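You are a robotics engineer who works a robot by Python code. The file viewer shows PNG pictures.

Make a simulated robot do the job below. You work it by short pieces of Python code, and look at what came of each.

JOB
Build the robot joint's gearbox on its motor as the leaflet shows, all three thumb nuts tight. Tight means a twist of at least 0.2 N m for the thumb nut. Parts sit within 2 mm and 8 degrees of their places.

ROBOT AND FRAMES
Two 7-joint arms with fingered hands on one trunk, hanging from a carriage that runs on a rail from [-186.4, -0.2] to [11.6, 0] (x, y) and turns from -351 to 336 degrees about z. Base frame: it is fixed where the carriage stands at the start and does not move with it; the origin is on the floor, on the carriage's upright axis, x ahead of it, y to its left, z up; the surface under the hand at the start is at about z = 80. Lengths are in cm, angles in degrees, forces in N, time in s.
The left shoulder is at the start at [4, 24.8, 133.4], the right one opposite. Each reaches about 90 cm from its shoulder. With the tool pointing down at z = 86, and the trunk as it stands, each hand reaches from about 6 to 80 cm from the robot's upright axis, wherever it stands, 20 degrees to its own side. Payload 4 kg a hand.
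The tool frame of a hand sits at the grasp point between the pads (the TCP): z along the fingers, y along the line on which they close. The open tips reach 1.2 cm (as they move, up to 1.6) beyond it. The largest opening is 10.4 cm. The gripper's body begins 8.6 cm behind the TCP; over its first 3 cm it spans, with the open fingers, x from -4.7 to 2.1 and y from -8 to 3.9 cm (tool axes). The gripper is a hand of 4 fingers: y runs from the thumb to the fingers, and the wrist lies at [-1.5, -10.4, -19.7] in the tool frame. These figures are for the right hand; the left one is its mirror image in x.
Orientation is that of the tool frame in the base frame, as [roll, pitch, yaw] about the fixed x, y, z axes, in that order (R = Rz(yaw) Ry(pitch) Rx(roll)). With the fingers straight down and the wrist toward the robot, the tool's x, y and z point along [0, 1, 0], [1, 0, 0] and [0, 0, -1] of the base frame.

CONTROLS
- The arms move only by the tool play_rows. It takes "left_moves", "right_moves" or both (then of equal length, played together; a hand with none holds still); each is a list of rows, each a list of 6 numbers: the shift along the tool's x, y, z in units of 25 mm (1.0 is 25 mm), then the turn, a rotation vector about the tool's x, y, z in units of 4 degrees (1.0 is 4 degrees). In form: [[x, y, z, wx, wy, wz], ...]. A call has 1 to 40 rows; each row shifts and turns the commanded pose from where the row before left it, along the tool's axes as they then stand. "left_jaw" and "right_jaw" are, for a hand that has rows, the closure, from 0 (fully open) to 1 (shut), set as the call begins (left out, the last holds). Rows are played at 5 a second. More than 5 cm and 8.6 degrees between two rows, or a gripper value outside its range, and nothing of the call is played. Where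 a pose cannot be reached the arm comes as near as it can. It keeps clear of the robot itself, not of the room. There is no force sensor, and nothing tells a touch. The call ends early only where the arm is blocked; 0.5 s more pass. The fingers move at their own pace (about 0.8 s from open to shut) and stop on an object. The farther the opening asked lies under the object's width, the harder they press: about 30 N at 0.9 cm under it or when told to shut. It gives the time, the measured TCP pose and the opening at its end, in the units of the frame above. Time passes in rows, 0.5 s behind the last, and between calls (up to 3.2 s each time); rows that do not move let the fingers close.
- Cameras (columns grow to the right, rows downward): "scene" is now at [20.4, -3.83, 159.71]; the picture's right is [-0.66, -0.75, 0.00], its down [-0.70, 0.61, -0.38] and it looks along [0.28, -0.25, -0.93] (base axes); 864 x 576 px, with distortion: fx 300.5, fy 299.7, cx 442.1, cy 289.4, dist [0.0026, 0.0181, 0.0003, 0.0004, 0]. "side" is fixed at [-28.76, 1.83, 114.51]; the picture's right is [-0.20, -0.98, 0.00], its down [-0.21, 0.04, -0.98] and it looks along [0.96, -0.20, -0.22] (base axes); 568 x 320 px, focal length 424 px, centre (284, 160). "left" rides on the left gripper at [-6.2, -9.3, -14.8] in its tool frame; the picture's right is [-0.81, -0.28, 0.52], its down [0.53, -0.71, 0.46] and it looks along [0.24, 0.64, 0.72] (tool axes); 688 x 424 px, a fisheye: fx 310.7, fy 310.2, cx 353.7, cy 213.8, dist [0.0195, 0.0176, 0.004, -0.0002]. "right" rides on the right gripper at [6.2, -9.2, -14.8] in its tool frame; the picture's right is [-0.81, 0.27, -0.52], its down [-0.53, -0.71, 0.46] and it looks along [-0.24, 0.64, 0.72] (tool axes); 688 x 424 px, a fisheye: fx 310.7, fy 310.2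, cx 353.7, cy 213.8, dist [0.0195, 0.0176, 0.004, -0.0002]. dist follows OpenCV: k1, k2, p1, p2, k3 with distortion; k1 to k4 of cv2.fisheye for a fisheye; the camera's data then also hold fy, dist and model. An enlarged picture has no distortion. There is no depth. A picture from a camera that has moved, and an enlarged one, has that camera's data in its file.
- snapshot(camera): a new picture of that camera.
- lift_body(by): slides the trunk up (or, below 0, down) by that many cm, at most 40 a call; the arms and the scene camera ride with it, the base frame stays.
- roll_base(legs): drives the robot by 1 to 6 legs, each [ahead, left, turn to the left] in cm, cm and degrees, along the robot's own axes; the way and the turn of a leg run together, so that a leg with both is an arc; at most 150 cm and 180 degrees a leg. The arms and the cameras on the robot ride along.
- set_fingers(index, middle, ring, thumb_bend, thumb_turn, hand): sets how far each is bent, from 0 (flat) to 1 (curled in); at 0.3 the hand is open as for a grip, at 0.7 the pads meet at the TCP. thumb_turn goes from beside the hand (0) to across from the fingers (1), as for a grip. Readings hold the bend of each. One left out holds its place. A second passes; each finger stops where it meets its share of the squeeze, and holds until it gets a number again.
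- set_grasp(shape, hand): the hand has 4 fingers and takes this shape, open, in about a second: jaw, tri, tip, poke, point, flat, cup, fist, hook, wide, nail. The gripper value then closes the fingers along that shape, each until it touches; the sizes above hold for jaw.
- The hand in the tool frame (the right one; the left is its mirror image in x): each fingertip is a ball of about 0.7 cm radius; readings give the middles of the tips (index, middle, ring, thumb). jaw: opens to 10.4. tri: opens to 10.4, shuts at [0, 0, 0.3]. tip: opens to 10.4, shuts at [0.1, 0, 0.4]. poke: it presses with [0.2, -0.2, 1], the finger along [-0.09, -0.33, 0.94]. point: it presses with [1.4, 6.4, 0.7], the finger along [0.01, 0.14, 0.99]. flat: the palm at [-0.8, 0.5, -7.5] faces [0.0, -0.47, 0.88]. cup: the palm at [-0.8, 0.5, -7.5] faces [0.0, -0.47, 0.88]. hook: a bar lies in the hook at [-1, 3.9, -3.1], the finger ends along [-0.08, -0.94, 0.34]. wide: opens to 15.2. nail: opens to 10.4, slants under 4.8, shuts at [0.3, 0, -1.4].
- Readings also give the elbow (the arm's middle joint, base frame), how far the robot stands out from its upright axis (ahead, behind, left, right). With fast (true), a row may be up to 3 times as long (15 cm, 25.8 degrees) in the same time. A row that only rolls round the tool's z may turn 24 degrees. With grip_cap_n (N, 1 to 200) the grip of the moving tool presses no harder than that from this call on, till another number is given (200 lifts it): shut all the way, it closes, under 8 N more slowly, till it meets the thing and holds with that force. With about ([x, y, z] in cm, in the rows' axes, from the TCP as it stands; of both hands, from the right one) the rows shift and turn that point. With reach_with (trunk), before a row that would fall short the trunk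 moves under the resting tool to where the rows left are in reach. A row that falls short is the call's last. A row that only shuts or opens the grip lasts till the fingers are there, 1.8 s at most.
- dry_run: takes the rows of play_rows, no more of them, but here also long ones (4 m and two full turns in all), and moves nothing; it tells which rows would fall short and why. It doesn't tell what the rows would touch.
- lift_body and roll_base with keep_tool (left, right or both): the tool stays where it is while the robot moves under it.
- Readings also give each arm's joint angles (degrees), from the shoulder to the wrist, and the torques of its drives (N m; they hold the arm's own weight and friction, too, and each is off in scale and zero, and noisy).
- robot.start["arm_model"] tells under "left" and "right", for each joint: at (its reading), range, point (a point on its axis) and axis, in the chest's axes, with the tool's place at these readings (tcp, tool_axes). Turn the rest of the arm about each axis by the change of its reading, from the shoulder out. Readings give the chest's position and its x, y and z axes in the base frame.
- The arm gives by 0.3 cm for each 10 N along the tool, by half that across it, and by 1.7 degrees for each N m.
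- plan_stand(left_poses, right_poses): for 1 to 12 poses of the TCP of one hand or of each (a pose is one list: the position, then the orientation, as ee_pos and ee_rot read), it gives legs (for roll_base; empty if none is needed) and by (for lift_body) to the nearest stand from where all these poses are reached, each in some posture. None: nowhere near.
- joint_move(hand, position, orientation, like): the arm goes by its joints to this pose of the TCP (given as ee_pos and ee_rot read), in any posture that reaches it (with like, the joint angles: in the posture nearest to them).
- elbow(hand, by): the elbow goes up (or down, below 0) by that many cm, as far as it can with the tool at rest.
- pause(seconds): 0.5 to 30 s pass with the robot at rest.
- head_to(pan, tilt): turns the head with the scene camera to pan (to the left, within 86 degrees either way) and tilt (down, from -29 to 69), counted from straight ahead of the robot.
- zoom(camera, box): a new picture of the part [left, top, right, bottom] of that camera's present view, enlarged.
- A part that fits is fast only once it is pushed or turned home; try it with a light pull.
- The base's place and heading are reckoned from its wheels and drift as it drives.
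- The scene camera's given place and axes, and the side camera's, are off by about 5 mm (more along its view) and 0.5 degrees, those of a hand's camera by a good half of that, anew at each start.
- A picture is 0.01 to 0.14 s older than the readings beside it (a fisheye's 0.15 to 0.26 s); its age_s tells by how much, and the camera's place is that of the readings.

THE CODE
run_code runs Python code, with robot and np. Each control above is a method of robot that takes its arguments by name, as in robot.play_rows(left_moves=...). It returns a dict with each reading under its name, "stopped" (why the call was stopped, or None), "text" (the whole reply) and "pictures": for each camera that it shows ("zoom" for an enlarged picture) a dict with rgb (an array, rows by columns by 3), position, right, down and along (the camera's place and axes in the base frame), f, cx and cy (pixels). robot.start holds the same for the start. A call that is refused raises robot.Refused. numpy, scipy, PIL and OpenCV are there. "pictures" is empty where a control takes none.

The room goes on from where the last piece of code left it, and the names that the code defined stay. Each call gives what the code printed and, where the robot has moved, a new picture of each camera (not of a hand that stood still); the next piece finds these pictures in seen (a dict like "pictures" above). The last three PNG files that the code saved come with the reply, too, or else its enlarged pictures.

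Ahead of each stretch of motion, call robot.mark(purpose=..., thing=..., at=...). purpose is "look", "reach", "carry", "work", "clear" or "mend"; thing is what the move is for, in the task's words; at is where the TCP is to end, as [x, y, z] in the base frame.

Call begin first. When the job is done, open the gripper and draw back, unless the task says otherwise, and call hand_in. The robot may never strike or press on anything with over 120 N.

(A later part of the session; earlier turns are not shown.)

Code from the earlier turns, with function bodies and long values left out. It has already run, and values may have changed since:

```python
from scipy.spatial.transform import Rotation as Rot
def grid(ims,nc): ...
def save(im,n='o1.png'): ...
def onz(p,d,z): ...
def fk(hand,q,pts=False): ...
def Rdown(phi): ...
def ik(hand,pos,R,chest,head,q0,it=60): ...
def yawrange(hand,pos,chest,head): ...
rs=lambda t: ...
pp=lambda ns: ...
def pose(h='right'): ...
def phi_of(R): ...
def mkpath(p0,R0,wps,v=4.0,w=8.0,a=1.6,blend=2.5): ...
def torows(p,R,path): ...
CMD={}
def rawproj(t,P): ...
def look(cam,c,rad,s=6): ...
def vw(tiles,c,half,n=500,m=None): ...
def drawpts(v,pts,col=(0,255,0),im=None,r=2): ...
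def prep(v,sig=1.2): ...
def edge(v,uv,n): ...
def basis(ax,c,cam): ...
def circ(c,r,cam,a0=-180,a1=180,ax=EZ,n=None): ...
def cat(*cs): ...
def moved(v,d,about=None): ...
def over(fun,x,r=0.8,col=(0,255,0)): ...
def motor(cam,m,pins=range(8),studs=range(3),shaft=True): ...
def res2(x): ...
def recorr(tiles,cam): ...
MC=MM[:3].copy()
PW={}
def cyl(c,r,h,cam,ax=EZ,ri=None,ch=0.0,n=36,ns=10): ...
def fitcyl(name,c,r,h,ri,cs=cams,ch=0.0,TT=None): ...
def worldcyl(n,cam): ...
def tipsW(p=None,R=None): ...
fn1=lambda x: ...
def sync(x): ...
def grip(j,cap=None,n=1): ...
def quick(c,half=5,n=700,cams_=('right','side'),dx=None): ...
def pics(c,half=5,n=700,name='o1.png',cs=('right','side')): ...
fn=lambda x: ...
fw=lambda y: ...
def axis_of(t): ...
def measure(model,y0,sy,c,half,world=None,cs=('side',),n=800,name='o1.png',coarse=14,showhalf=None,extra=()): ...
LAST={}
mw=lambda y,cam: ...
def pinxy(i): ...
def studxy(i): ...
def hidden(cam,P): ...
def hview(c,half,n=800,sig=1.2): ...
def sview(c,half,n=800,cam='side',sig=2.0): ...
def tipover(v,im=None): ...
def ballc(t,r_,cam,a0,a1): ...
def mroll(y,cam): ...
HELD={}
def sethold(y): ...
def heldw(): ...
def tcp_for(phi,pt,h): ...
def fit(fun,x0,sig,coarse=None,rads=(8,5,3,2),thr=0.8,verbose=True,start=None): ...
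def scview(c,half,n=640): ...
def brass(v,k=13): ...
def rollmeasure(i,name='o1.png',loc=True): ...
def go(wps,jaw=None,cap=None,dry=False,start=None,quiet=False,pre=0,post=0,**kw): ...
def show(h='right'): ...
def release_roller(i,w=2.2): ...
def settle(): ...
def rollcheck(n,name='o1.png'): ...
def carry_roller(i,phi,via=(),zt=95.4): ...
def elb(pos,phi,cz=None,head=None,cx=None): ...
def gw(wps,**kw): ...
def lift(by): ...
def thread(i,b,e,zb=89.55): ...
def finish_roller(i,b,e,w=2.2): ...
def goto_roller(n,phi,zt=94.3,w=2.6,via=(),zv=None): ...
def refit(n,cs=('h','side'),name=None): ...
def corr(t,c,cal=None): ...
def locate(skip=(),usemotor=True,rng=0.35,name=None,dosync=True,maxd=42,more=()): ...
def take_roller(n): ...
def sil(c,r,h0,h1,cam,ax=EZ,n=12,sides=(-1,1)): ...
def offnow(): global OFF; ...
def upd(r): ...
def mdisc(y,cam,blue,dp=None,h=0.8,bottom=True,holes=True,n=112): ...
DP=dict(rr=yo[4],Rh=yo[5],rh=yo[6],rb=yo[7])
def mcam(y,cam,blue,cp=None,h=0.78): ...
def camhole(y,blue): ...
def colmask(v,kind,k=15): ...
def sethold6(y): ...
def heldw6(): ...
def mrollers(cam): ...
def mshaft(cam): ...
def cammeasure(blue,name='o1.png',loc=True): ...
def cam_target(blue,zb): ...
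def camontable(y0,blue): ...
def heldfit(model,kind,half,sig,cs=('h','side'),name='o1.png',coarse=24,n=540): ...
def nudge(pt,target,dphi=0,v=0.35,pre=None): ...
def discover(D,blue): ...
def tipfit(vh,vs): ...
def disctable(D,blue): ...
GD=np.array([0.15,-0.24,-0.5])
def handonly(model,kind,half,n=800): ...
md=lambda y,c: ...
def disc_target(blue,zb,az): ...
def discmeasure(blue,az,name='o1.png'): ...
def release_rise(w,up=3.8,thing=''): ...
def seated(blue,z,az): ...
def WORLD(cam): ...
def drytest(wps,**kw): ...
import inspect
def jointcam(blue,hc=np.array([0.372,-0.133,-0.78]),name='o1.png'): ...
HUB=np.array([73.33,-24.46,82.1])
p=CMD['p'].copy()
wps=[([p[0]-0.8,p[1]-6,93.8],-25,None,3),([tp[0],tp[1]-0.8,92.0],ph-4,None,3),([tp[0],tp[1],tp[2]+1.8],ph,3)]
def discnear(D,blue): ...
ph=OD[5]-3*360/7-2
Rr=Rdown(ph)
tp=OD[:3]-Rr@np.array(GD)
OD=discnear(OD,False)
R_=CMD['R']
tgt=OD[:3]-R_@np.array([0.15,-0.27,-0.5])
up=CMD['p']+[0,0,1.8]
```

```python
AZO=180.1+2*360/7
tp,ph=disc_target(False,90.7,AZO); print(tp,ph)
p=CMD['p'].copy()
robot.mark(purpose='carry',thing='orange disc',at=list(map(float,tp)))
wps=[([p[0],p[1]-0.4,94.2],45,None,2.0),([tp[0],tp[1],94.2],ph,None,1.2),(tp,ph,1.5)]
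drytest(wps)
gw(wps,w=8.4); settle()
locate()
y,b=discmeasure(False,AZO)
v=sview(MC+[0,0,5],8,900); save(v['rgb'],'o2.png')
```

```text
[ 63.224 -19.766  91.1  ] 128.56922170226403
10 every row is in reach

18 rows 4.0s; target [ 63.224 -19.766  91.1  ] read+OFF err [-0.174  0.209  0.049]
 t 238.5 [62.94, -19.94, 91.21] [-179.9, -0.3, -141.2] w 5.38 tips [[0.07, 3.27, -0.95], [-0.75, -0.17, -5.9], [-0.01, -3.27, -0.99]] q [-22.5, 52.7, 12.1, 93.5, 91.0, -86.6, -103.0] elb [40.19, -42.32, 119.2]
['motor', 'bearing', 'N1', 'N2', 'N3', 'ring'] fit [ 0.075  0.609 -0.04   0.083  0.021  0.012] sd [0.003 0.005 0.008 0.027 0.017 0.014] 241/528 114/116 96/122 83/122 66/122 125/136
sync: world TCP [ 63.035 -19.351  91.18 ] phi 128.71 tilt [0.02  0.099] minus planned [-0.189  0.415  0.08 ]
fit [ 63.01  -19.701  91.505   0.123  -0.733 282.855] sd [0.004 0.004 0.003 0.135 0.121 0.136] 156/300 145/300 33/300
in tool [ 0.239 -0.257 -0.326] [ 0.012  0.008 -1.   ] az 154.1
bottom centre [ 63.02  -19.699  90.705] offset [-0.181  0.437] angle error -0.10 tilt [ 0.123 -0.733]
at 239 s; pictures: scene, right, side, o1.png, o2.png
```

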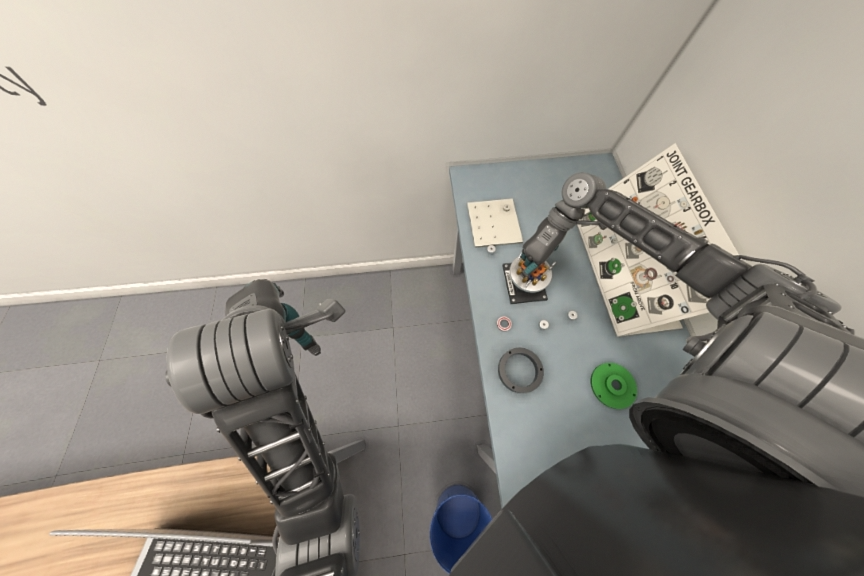

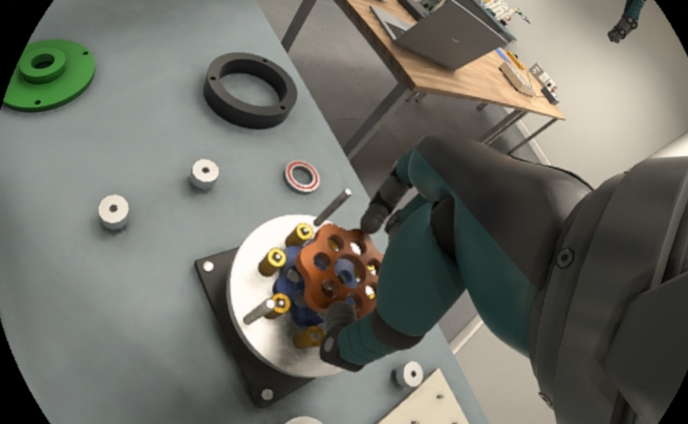

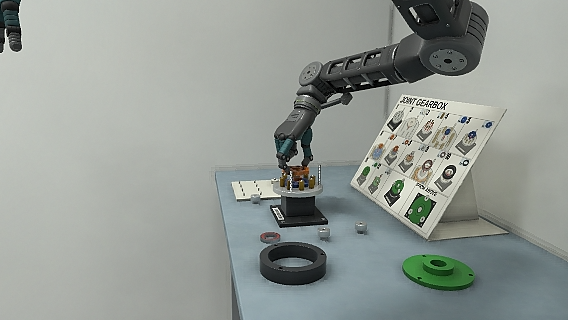

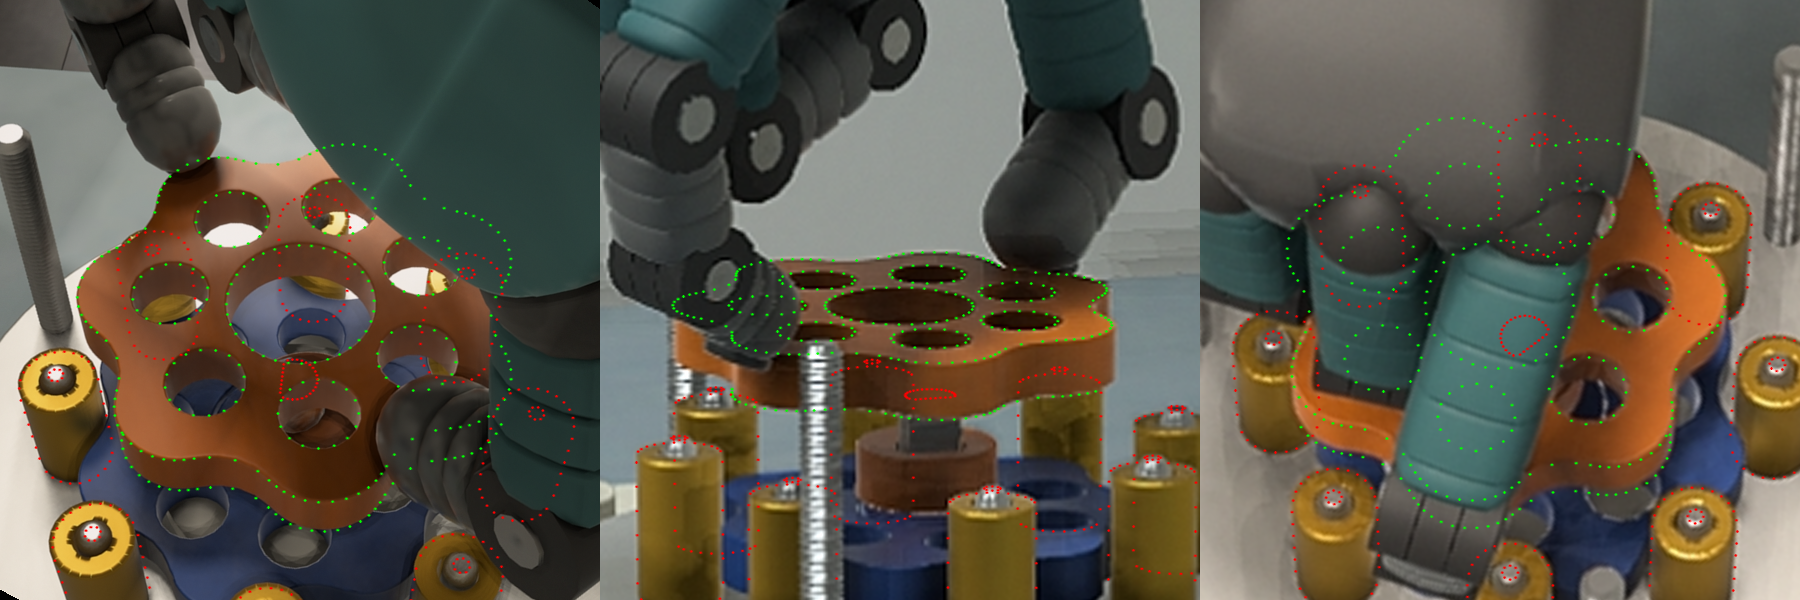

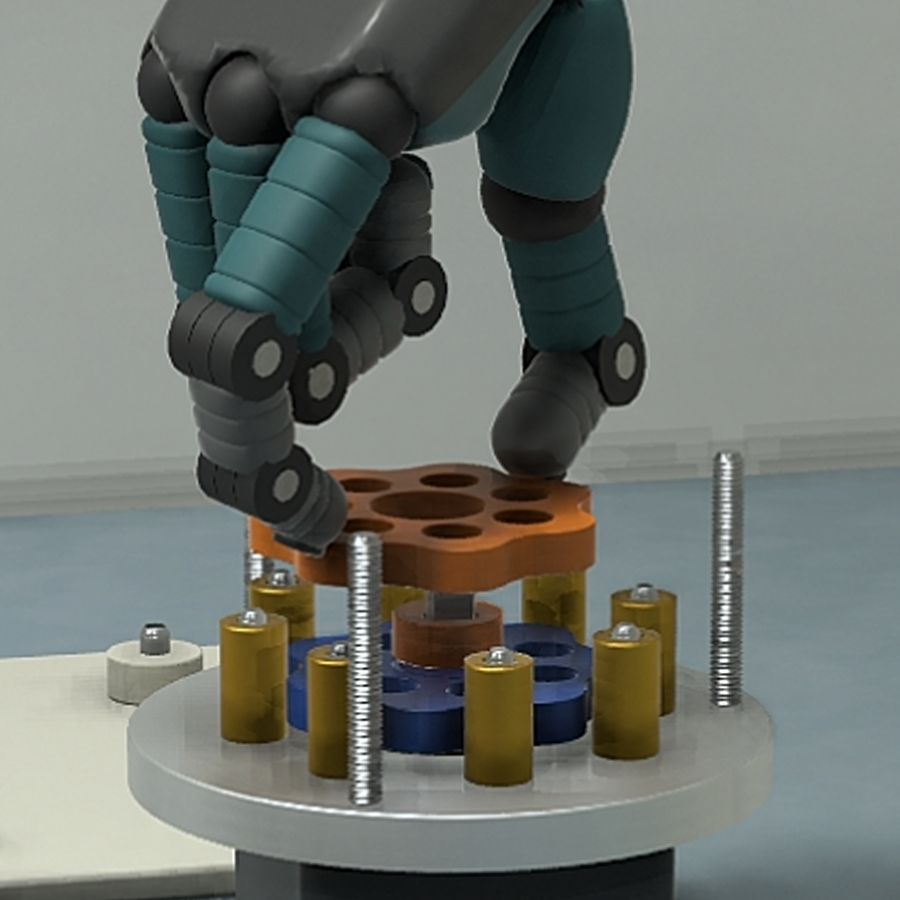

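```python
COV=np.array([31.15,-37.2,80.8])
TRing1=[moved(t,LAST['x'],LAST['p']) for t in look('right',PW['ring'][:3]-LAST['x'][:3]-[0,0,1],7)]
TCov1=[moved(t,LAST['x'],LAST['p']) for t in look('right',COV-LAST['x'][:3],7)]
nudge(b,[MC[0]+0.25,MC[1],89.85],0.1,v=0.5,pre=-0.4)
locate()
y,b=discmeasure(False,AZO)
```

```text
['motor', 'bearing', 'N1', 'N2', 'N3', 'ring'] fit [ 0.047  0.591  0.003  0.095  0.028 -0.009] sd [0.003 0.005 0.007 0.026 0.016 0.015] 268/528 112/116 76/122 85/122 68/122 125/136
sync: world TCP [ 63.297 -19.879  90.293] phi 128.69 tilt [0.033 0.106] minus planned [ 0.081 -0.09  -0.031]
fit [ 63.275 -20.229  90.637   0.124  -0.704 283.104] sd [0.004 0.004 0.003 0.13  0.096 0.138] 174/300 152/300 35/300
in tool [ 0.236 -0.259 -0.344] [ 0.012  0.008 -1.   ] az 154.4
bottom centre [ 63.285 -20.227  89.837] offset [ 0.083 -0.091] angle error 0.15 tilt [ 0.124 -0.704]
at 241 s; pictures: scene, right, side, o1.png
```

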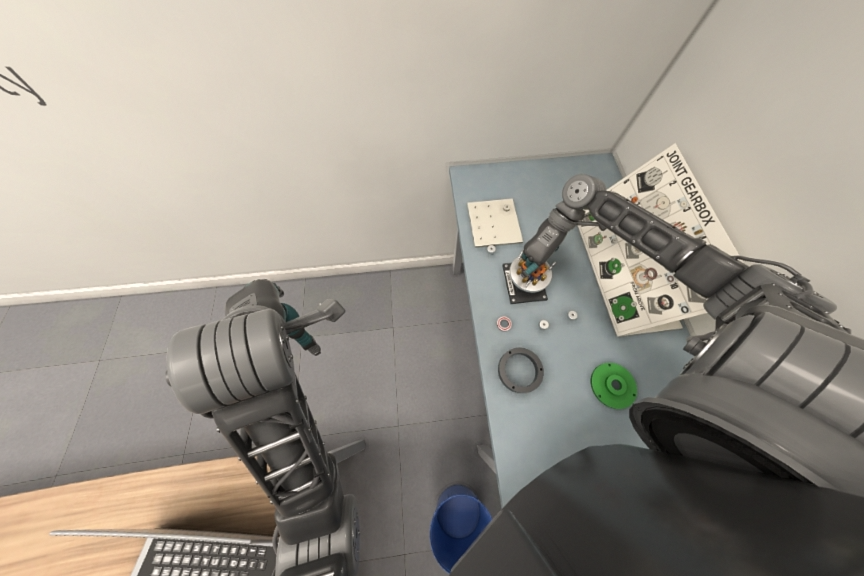

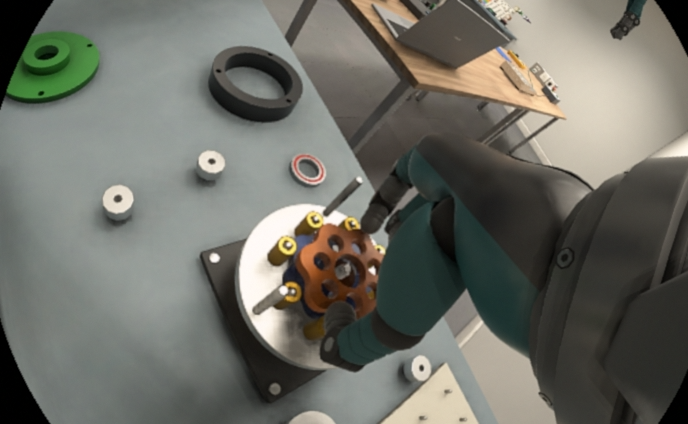

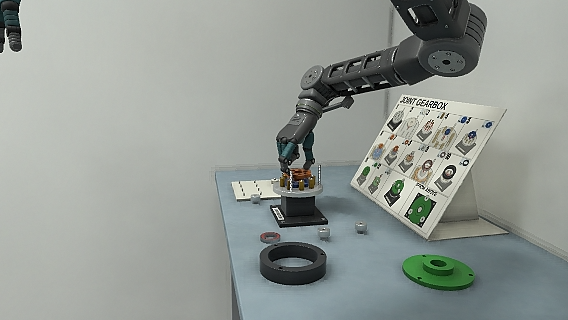

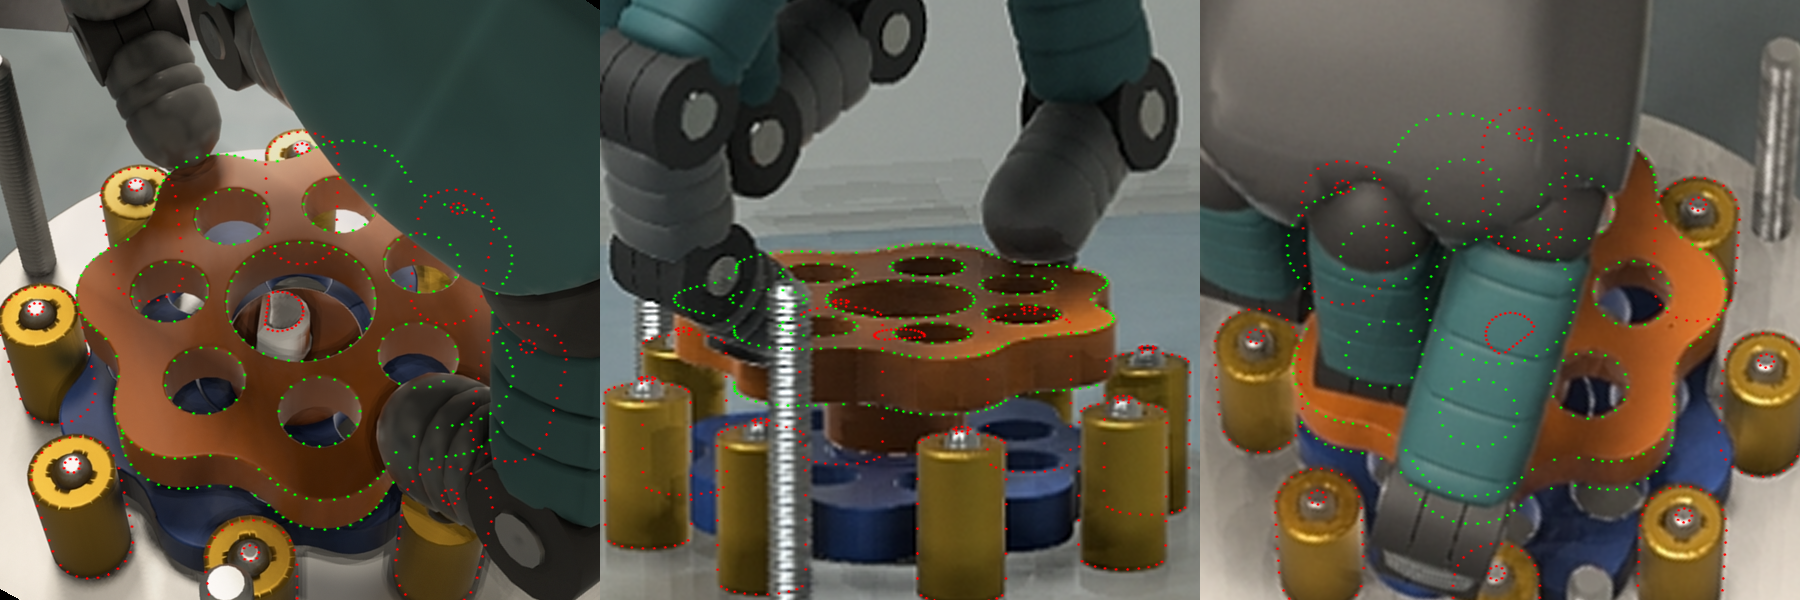

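```python
nudge(b,[MC[0]+0.25,MC[1],89.68],0.0,v=0.3)
locate()
y,b=discmeasure(False,AZO)
```

```text
['motor', 'bearing', 'N1', 'N2', 'N3', 'ring'] fit [ 0.017  0.565 -0.072  0.096  0.026 -0.019] sd [0.003 0.005 0.007 0.025 0.017 0.015] 251/528 112/116 82/122 77/122 73/122 124/136
sync: world TCP [ 63.097 -19.765  90.158] phi 128.68 tilt [0.033 0.104] minus planned [-0.117  0.023  0.022]
fit [ 63.05  -20.134  90.5    -0.133  -0.422 282.671] sd [0.004 0.004 0.003 0.129 0.098 0.139] 167/300 165/300 35/300
in tool [ 0.267 -0.258 -0.342] [ 0.005  0.008 -1.   ] az 154.0
bottom centre [ 63.056 -20.136  89.7  ] offset [-0.146  0.001] angle error -0.29 tilt [-0.133 -0.422]
at 242 s; pictures: scene, side, o1.png
```

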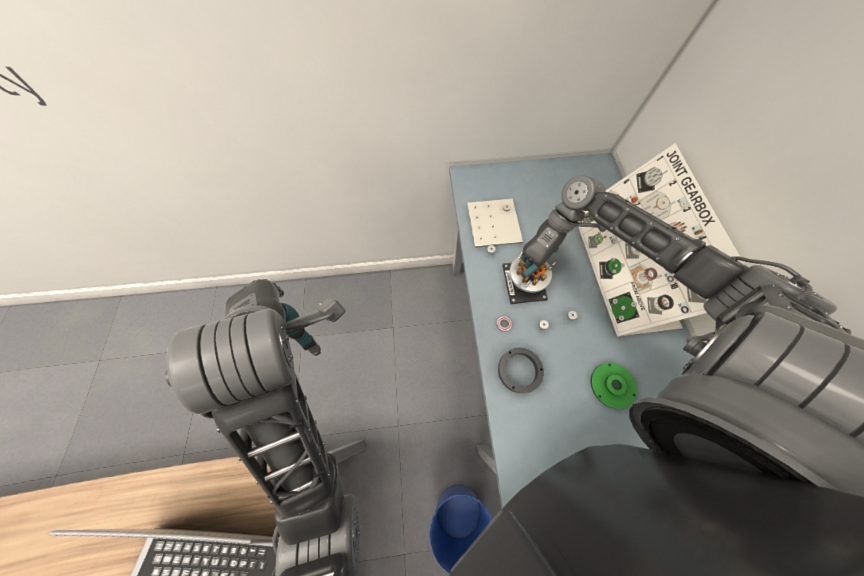

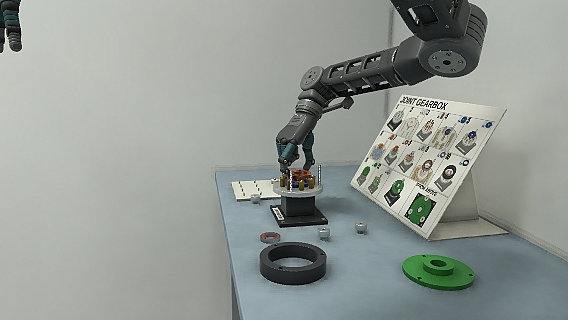

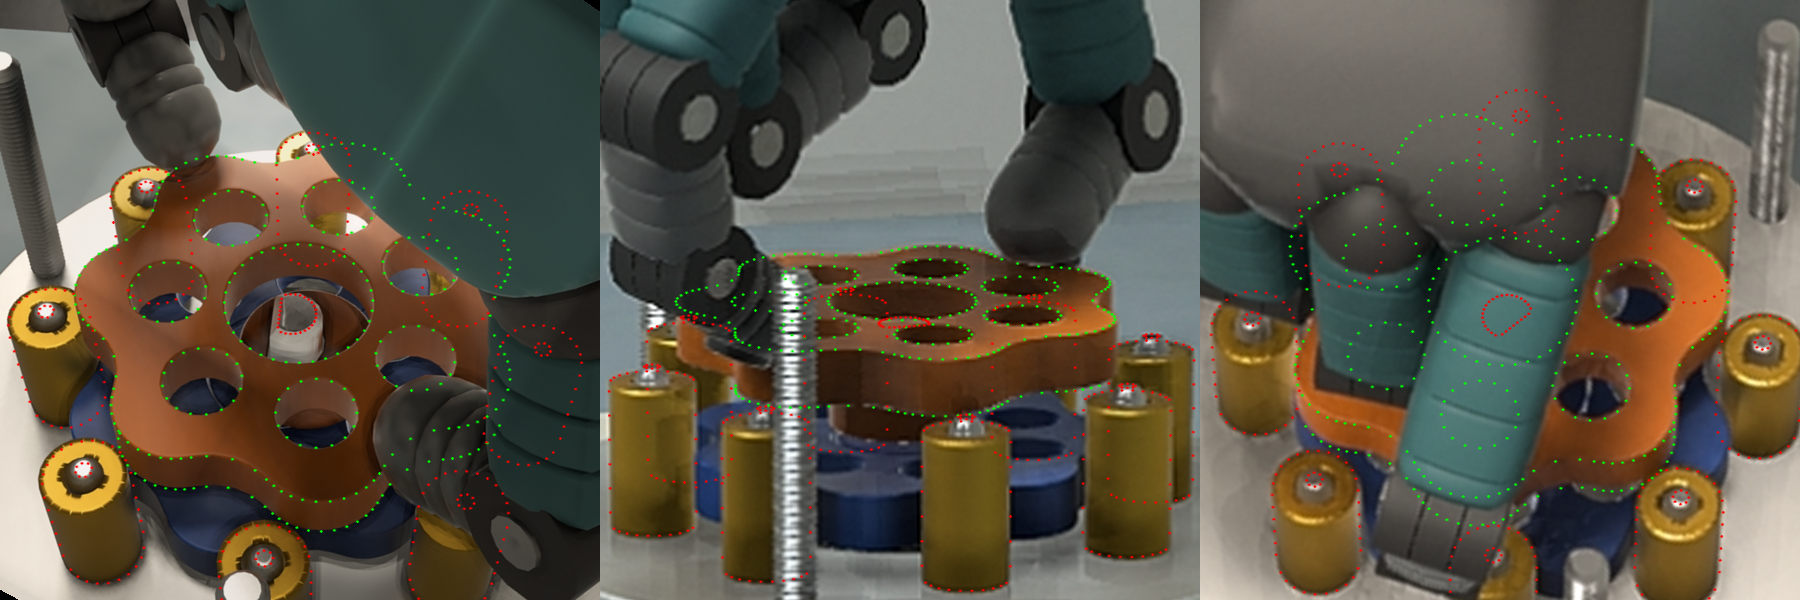

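```python
nudge(b,[b[0]+0.095,b[1]-0.01,89.32],0.3,v=0.25,pre=-0.03)
locate()
y,b=discmeasure(False,AZO)
```

```text
['motor', 'bearing', 'N1', 'N2', 'N3', 'ring'] fit [-0.067  0.419  0.016  0.165 -0.145  0.007] sd [0.003 0.005 0.007 0.025 0.016 0.015] 239/528 115/116 88/122 70/122 66/122 125/136
sync: world TCP [ 63.343 -19.751  89.936] phi 129.21 tilt [0.039 0.01 ] minus planned [0.153 0.024 0.158]
fit [ 63.286 -20.108  90.303   0.258  -1.616 283.065] sd [0.004 0.004 0.003 0.138 0.101 0.139] 170/300 163/300 36/300
in tool [ 0.27  -0.24  -0.367] [ 0.024  0.015 -1.   ] az 153.9
bottom centre [ 63.308 -20.105  89.503] offset [0.107 0.032] angle error 0.11 tilt [ 0.258 -1.616]
at 243 s; pictures: scene, side, o1.png
```

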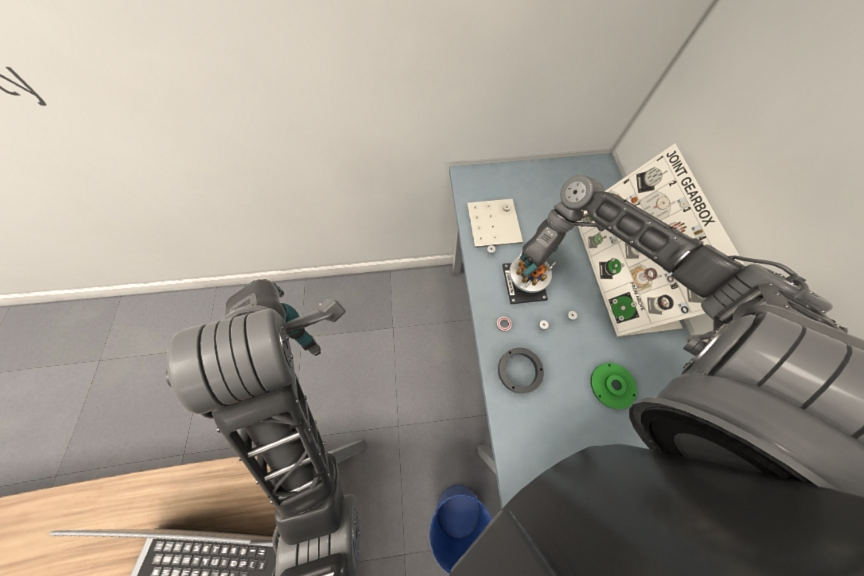

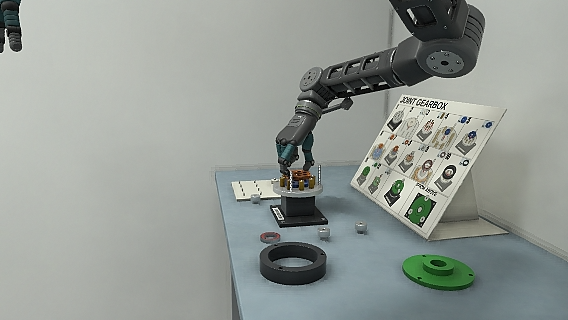

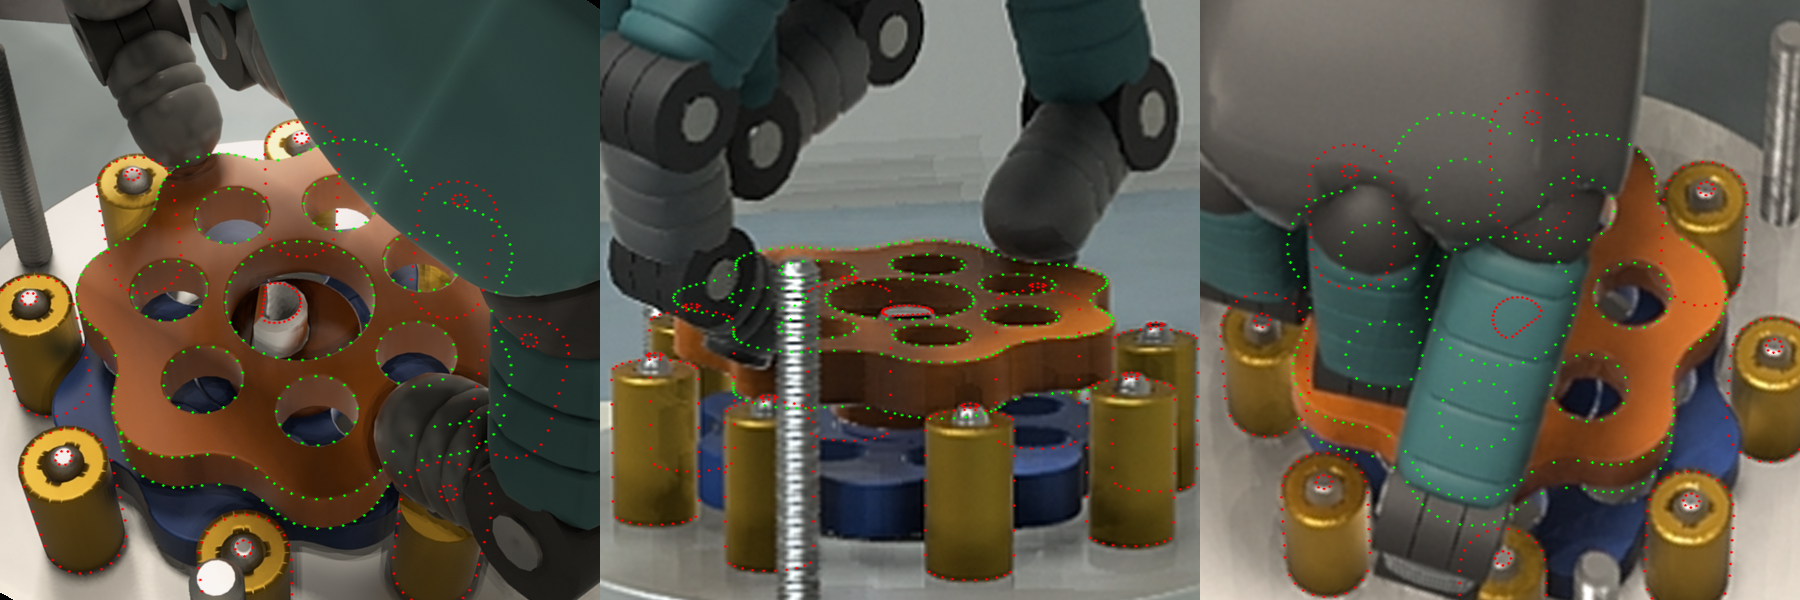

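```python
def rel(d,dphi=0,n=1,pt=None):
    p=CMD['p'].copy(); R=CMD['R']; pt=p if pt is None else np.array(pt); path=[]
    for k in range(1,n+1):
        Rz=Rot.from_euler('z',dphi*k/n,degrees=True).as_matrix(); path.append((pt+np.array(d)*k/n+Rz@(p-pt),Rz@R))
    r=upd(robot.play_rows(right_moves=torows(p,R,path))); CMD['p'],CMD['R']=path[-1]
    if r.get('stopped'): print(r['text'])
    settle()
rel([-0.06,-0.02,0],n=2)
locate()
y,b=discmeasure(False,AZO)
```

```text
['motor', 'bearing', 'N1', 'N2', 'N3', 'ring'] fit [-0.053  0.427  0.009  0.178 -0.062  0.004] sd [0.003 0.005 0.007 0.025 0.016 0.014] 249/528 113/116 94/122 76/122 69/122 126/136
sync: world TCP [ 63.297 -19.723  89.929] phi 129.20 tilt [ 0.038 -0.048] minus planned [ 0.014  0.048 -0.008]
fit [ 63.237 -20.09   90.304   0.257  -1.615 282.886] sd [0.004 0.004 0.003 0.14  0.103 0.144] 153/300 158/300 33/300
in tool [ 0.278 -0.246 -0.376] [ 0.024  0.014 -1.   ] az 153.7
bottom centre [ 63.259 -20.086  89.504] offset [0.058 0.05 ] angle error -0.07 tilt [ 0.257 -1.615]
at 245 s; pictures: scene, side, o1.png
```

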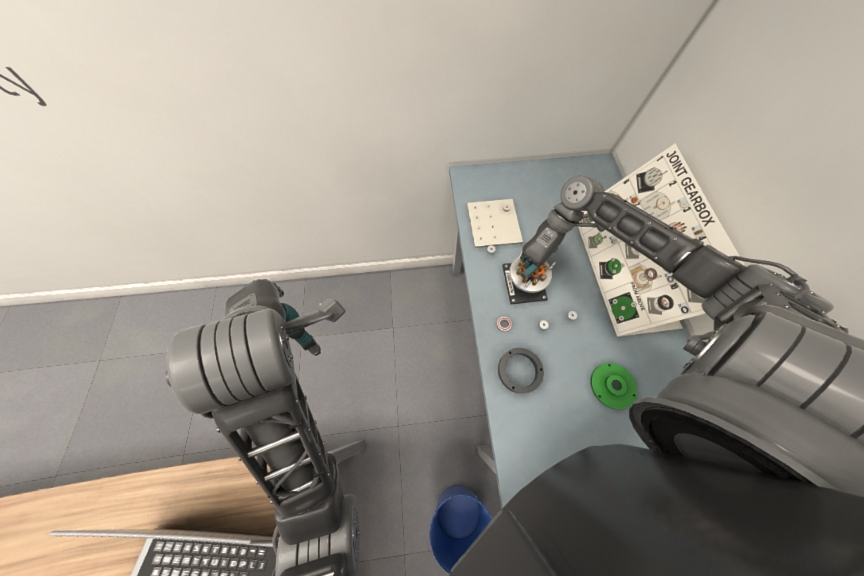

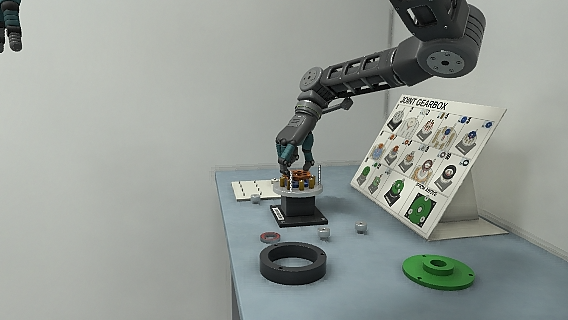

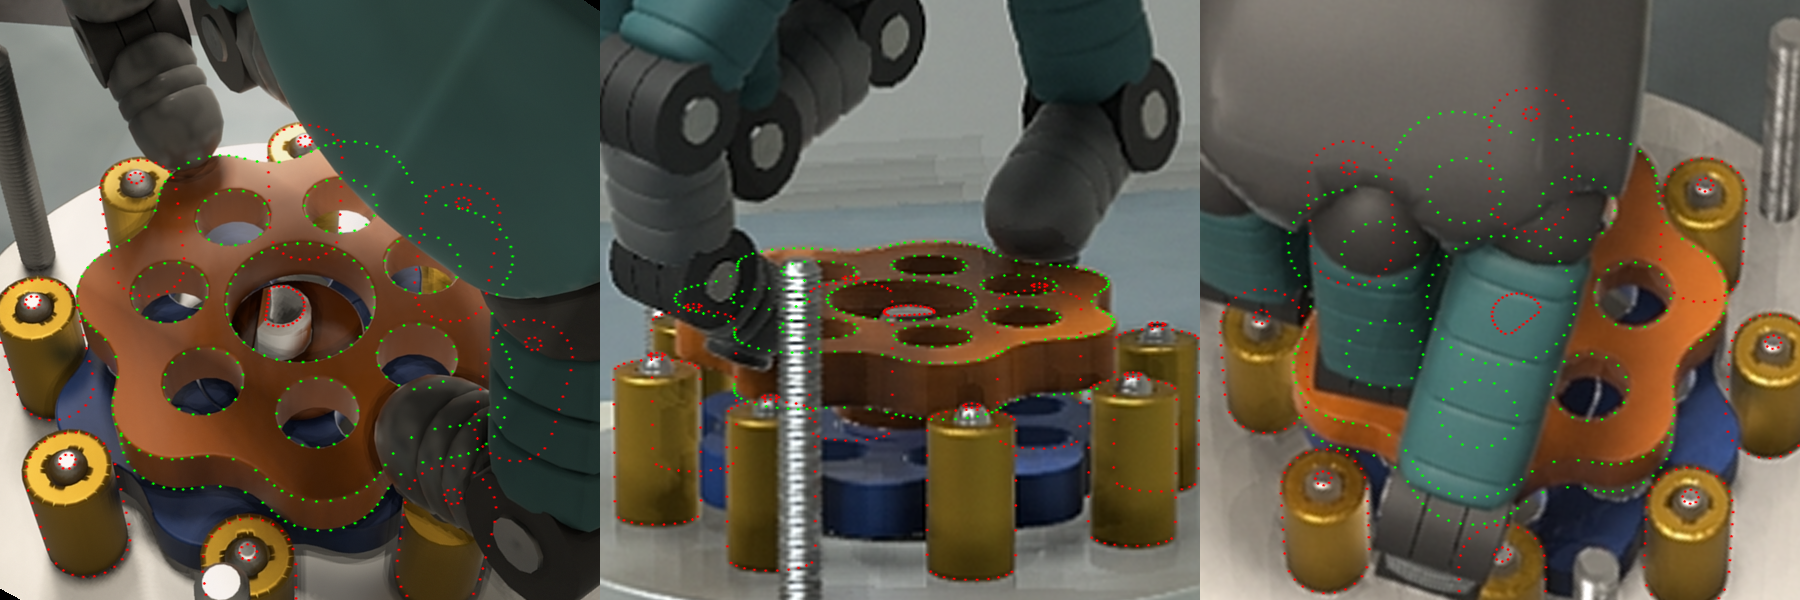

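```python
rel([-0.06,-0.05,-0.03],n=2)
locate()
y,b=discmeasure(False,AZO)
```

```text
['motor', 'bearing', 'N1', 'N2', 'N3', 'ring'] fit [-0.055  0.429  0.001  0.153 -0.072  0.002] sd [0.003 0.005 0.007 0.025 0.016 0.014] 239/528 113/116 85/122 74/122 71/122 123/136
sync: world TCP [ 63.295 -19.751  89.921] phi 129.20 tilt [0.09  0.005] minus planned [0.058 0.023 0.023]
fit [ 63.235 -20.115  90.303   0.299  -1.623 282.9  ] sd [0.004 0.004 0.003 0.132 0.101 0.138] 152/300 164/300 30/300
in tool [ 0.276 -0.244 -0.382] [ 0.024  0.015 -1.   ] az 153.7
bottom centre [ 63.258 -20.111  89.503] offset [0.056 0.026] angle error -0.06 tilt [ 0.299 -1.623]
at 246 s; pictures: scene, side, o1.png
```

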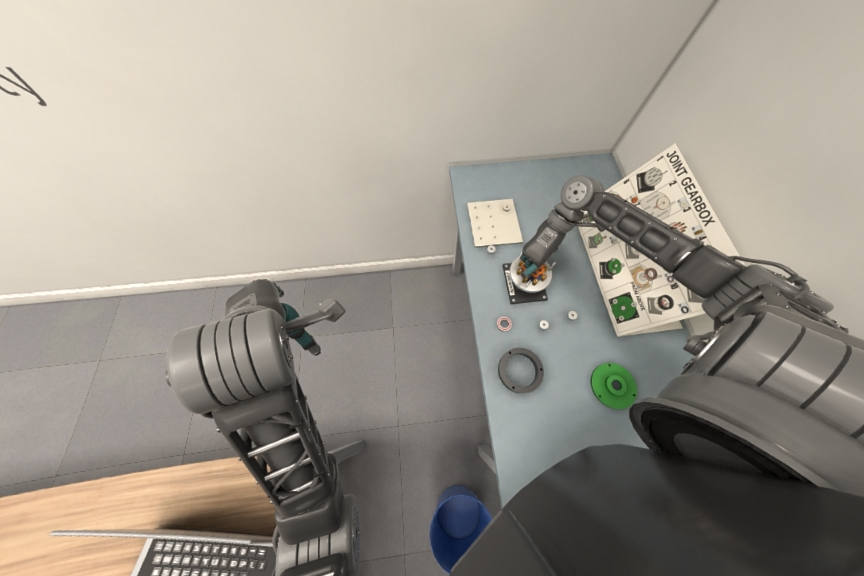

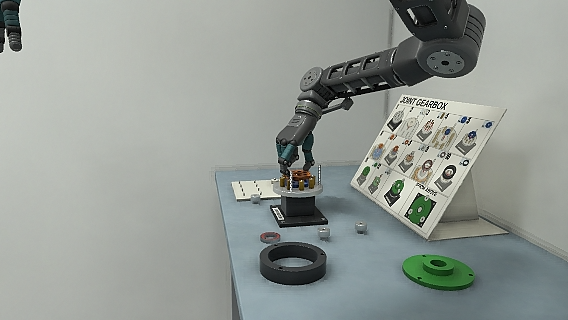

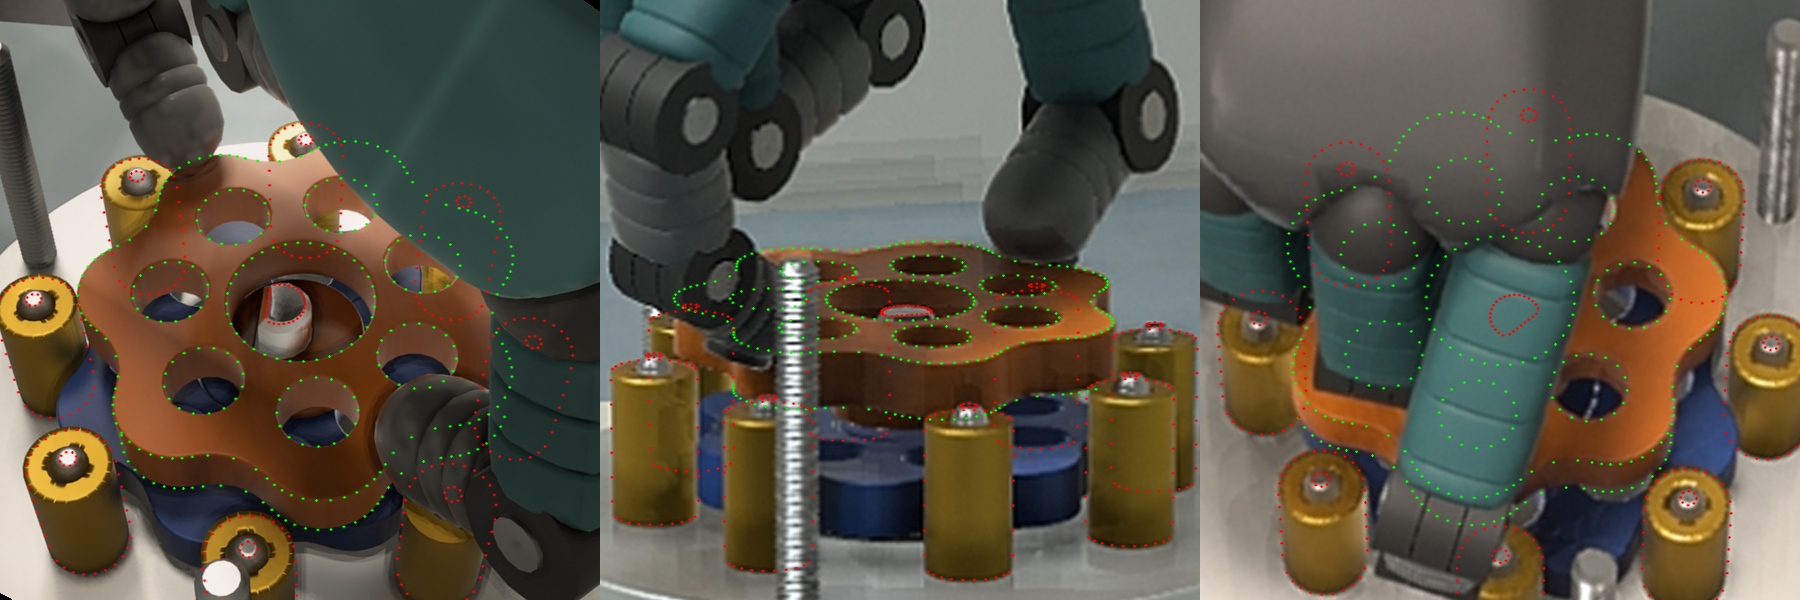

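```python
rel([-0.08,-0.01,0.05],n=2)
locate()
y,b=discmeasure(False,AZO)
```

```text
['motor', 'bearing', 'N1', 'N2', 'N3', 'ring'] fit [-0.061  0.401  0.052  0.149 -0.094 -0.004] sd [0.003 0.005 0.008 0.025 0.017 0.015] 246/528 113/116 87/122 81/122 67/122 123/136
sync: world TCP [ 63.229 -19.789  89.922] phi 129.20 tilt [ 0.086 -0.016] minus planned [ 0.013 -0.028 -0.049]
fit [ 63.172 -20.147  90.303   0.536  -1.612 283.066] sd [0.004 0.004 0.003 0.137 0.102 0.147] 135/300 167/300 24/300
in tool [ 0.27  -0.241 -0.381] [ 0.027  0.012 -1.   ] az 153.9
bottom centre [ 63.194 -20.14   89.503] offset [-0.008 -0.003] angle error 0.11 tilt [ 0.536 -1.612]
at 247 s; pictures: scene, side, o1.png
```

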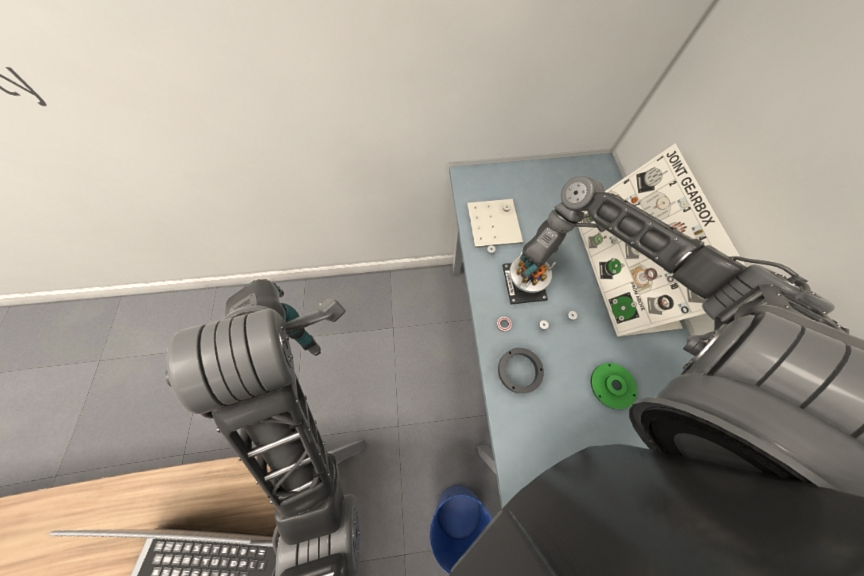

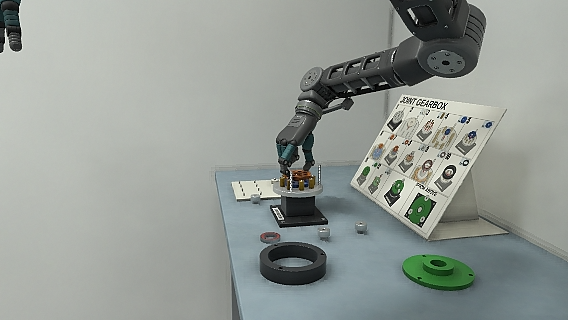

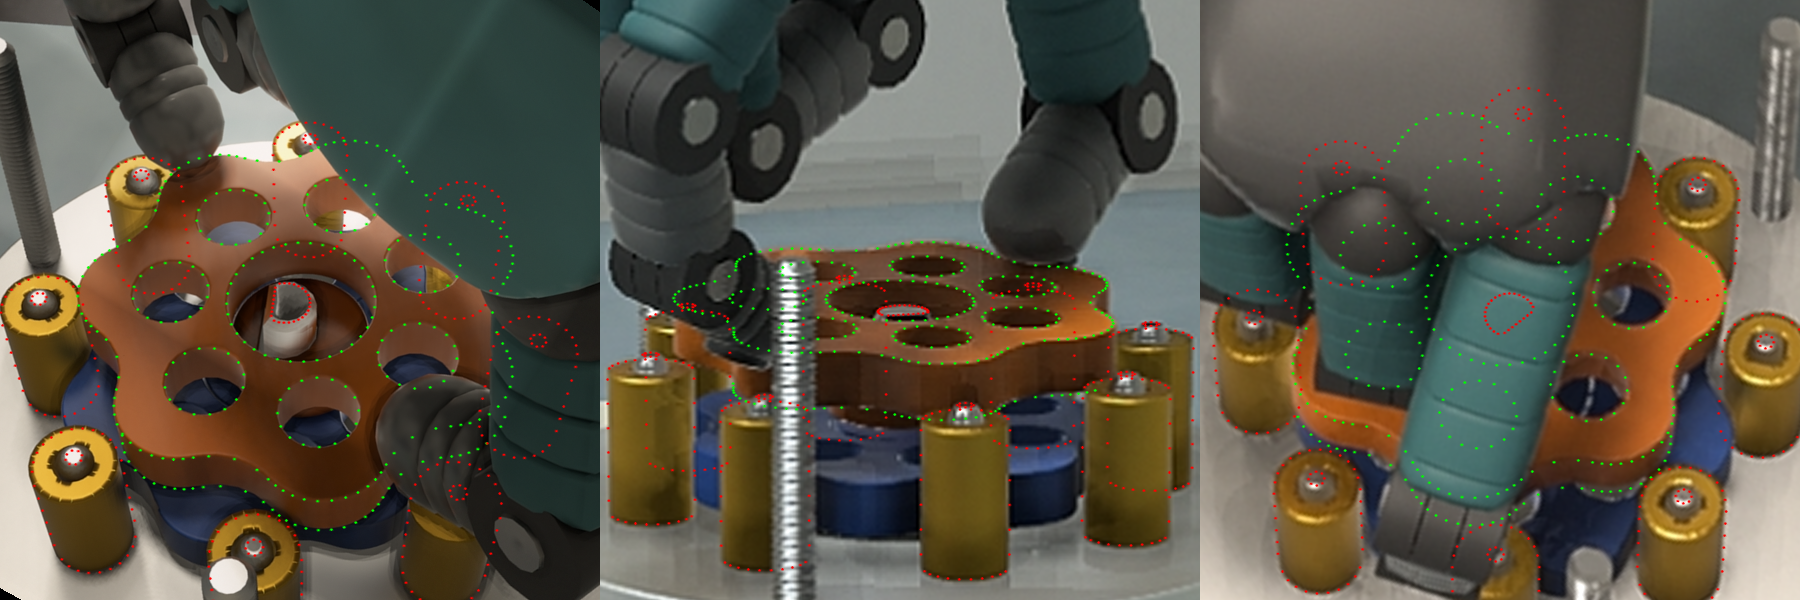

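```python
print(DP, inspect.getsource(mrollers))
P,_=mdisc(y,np.array([0,0,200.]),False,bottom=False,holes=False,n=2000); P=P[:2000]-0.8*axis_of(y[3:5])
for i in range(8):
    q=np.array(pinxy(i))[:2]; d=np.linalg.norm(P[:,:2]-q,axis=1); print(i,np.round(np.degrees(np.arctan2(*(q-MC[:2])[::-1]))),'dist %.3f z %.3f'%(d.min(),P[d.argmin(),2]))
c=np.array([MC[0]+2.4,MC[1]-2.5,89.8])
a=hview(c,2.2,600); b_=sview(c,2.2,600); s=scview(c,2.2,600)
save(np.hstack([drawpts(v,mrollers(v['position'])[0],(255,0,0),None,0.7) for v in (a,b_,s)]),'o1.png')
c=np.array([MC[0]-2.2,MC[1]+2.5,89.8])
a=hview(c,2.2,600); b_=sview(c,2.2,600); s=scview(c,2.2,600)
save(np.hstack([drawpts(v,mrollers(v['position'])[0],(255,0,0),None,0.7) for v in (a,b_,s)]),'o2.png')
```

```text
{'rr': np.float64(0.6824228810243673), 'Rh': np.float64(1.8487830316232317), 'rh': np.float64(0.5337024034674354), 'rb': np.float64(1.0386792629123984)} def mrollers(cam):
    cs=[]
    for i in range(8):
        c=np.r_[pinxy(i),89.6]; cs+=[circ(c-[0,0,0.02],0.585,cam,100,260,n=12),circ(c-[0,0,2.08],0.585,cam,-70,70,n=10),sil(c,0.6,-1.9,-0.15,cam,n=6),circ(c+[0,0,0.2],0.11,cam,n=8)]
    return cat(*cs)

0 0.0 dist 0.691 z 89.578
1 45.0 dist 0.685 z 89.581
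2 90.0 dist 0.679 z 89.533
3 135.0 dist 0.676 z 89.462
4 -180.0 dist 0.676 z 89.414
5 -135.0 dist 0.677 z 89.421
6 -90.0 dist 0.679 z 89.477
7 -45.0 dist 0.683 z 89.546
at 247 s; pictures: o1.png, o2.png
```

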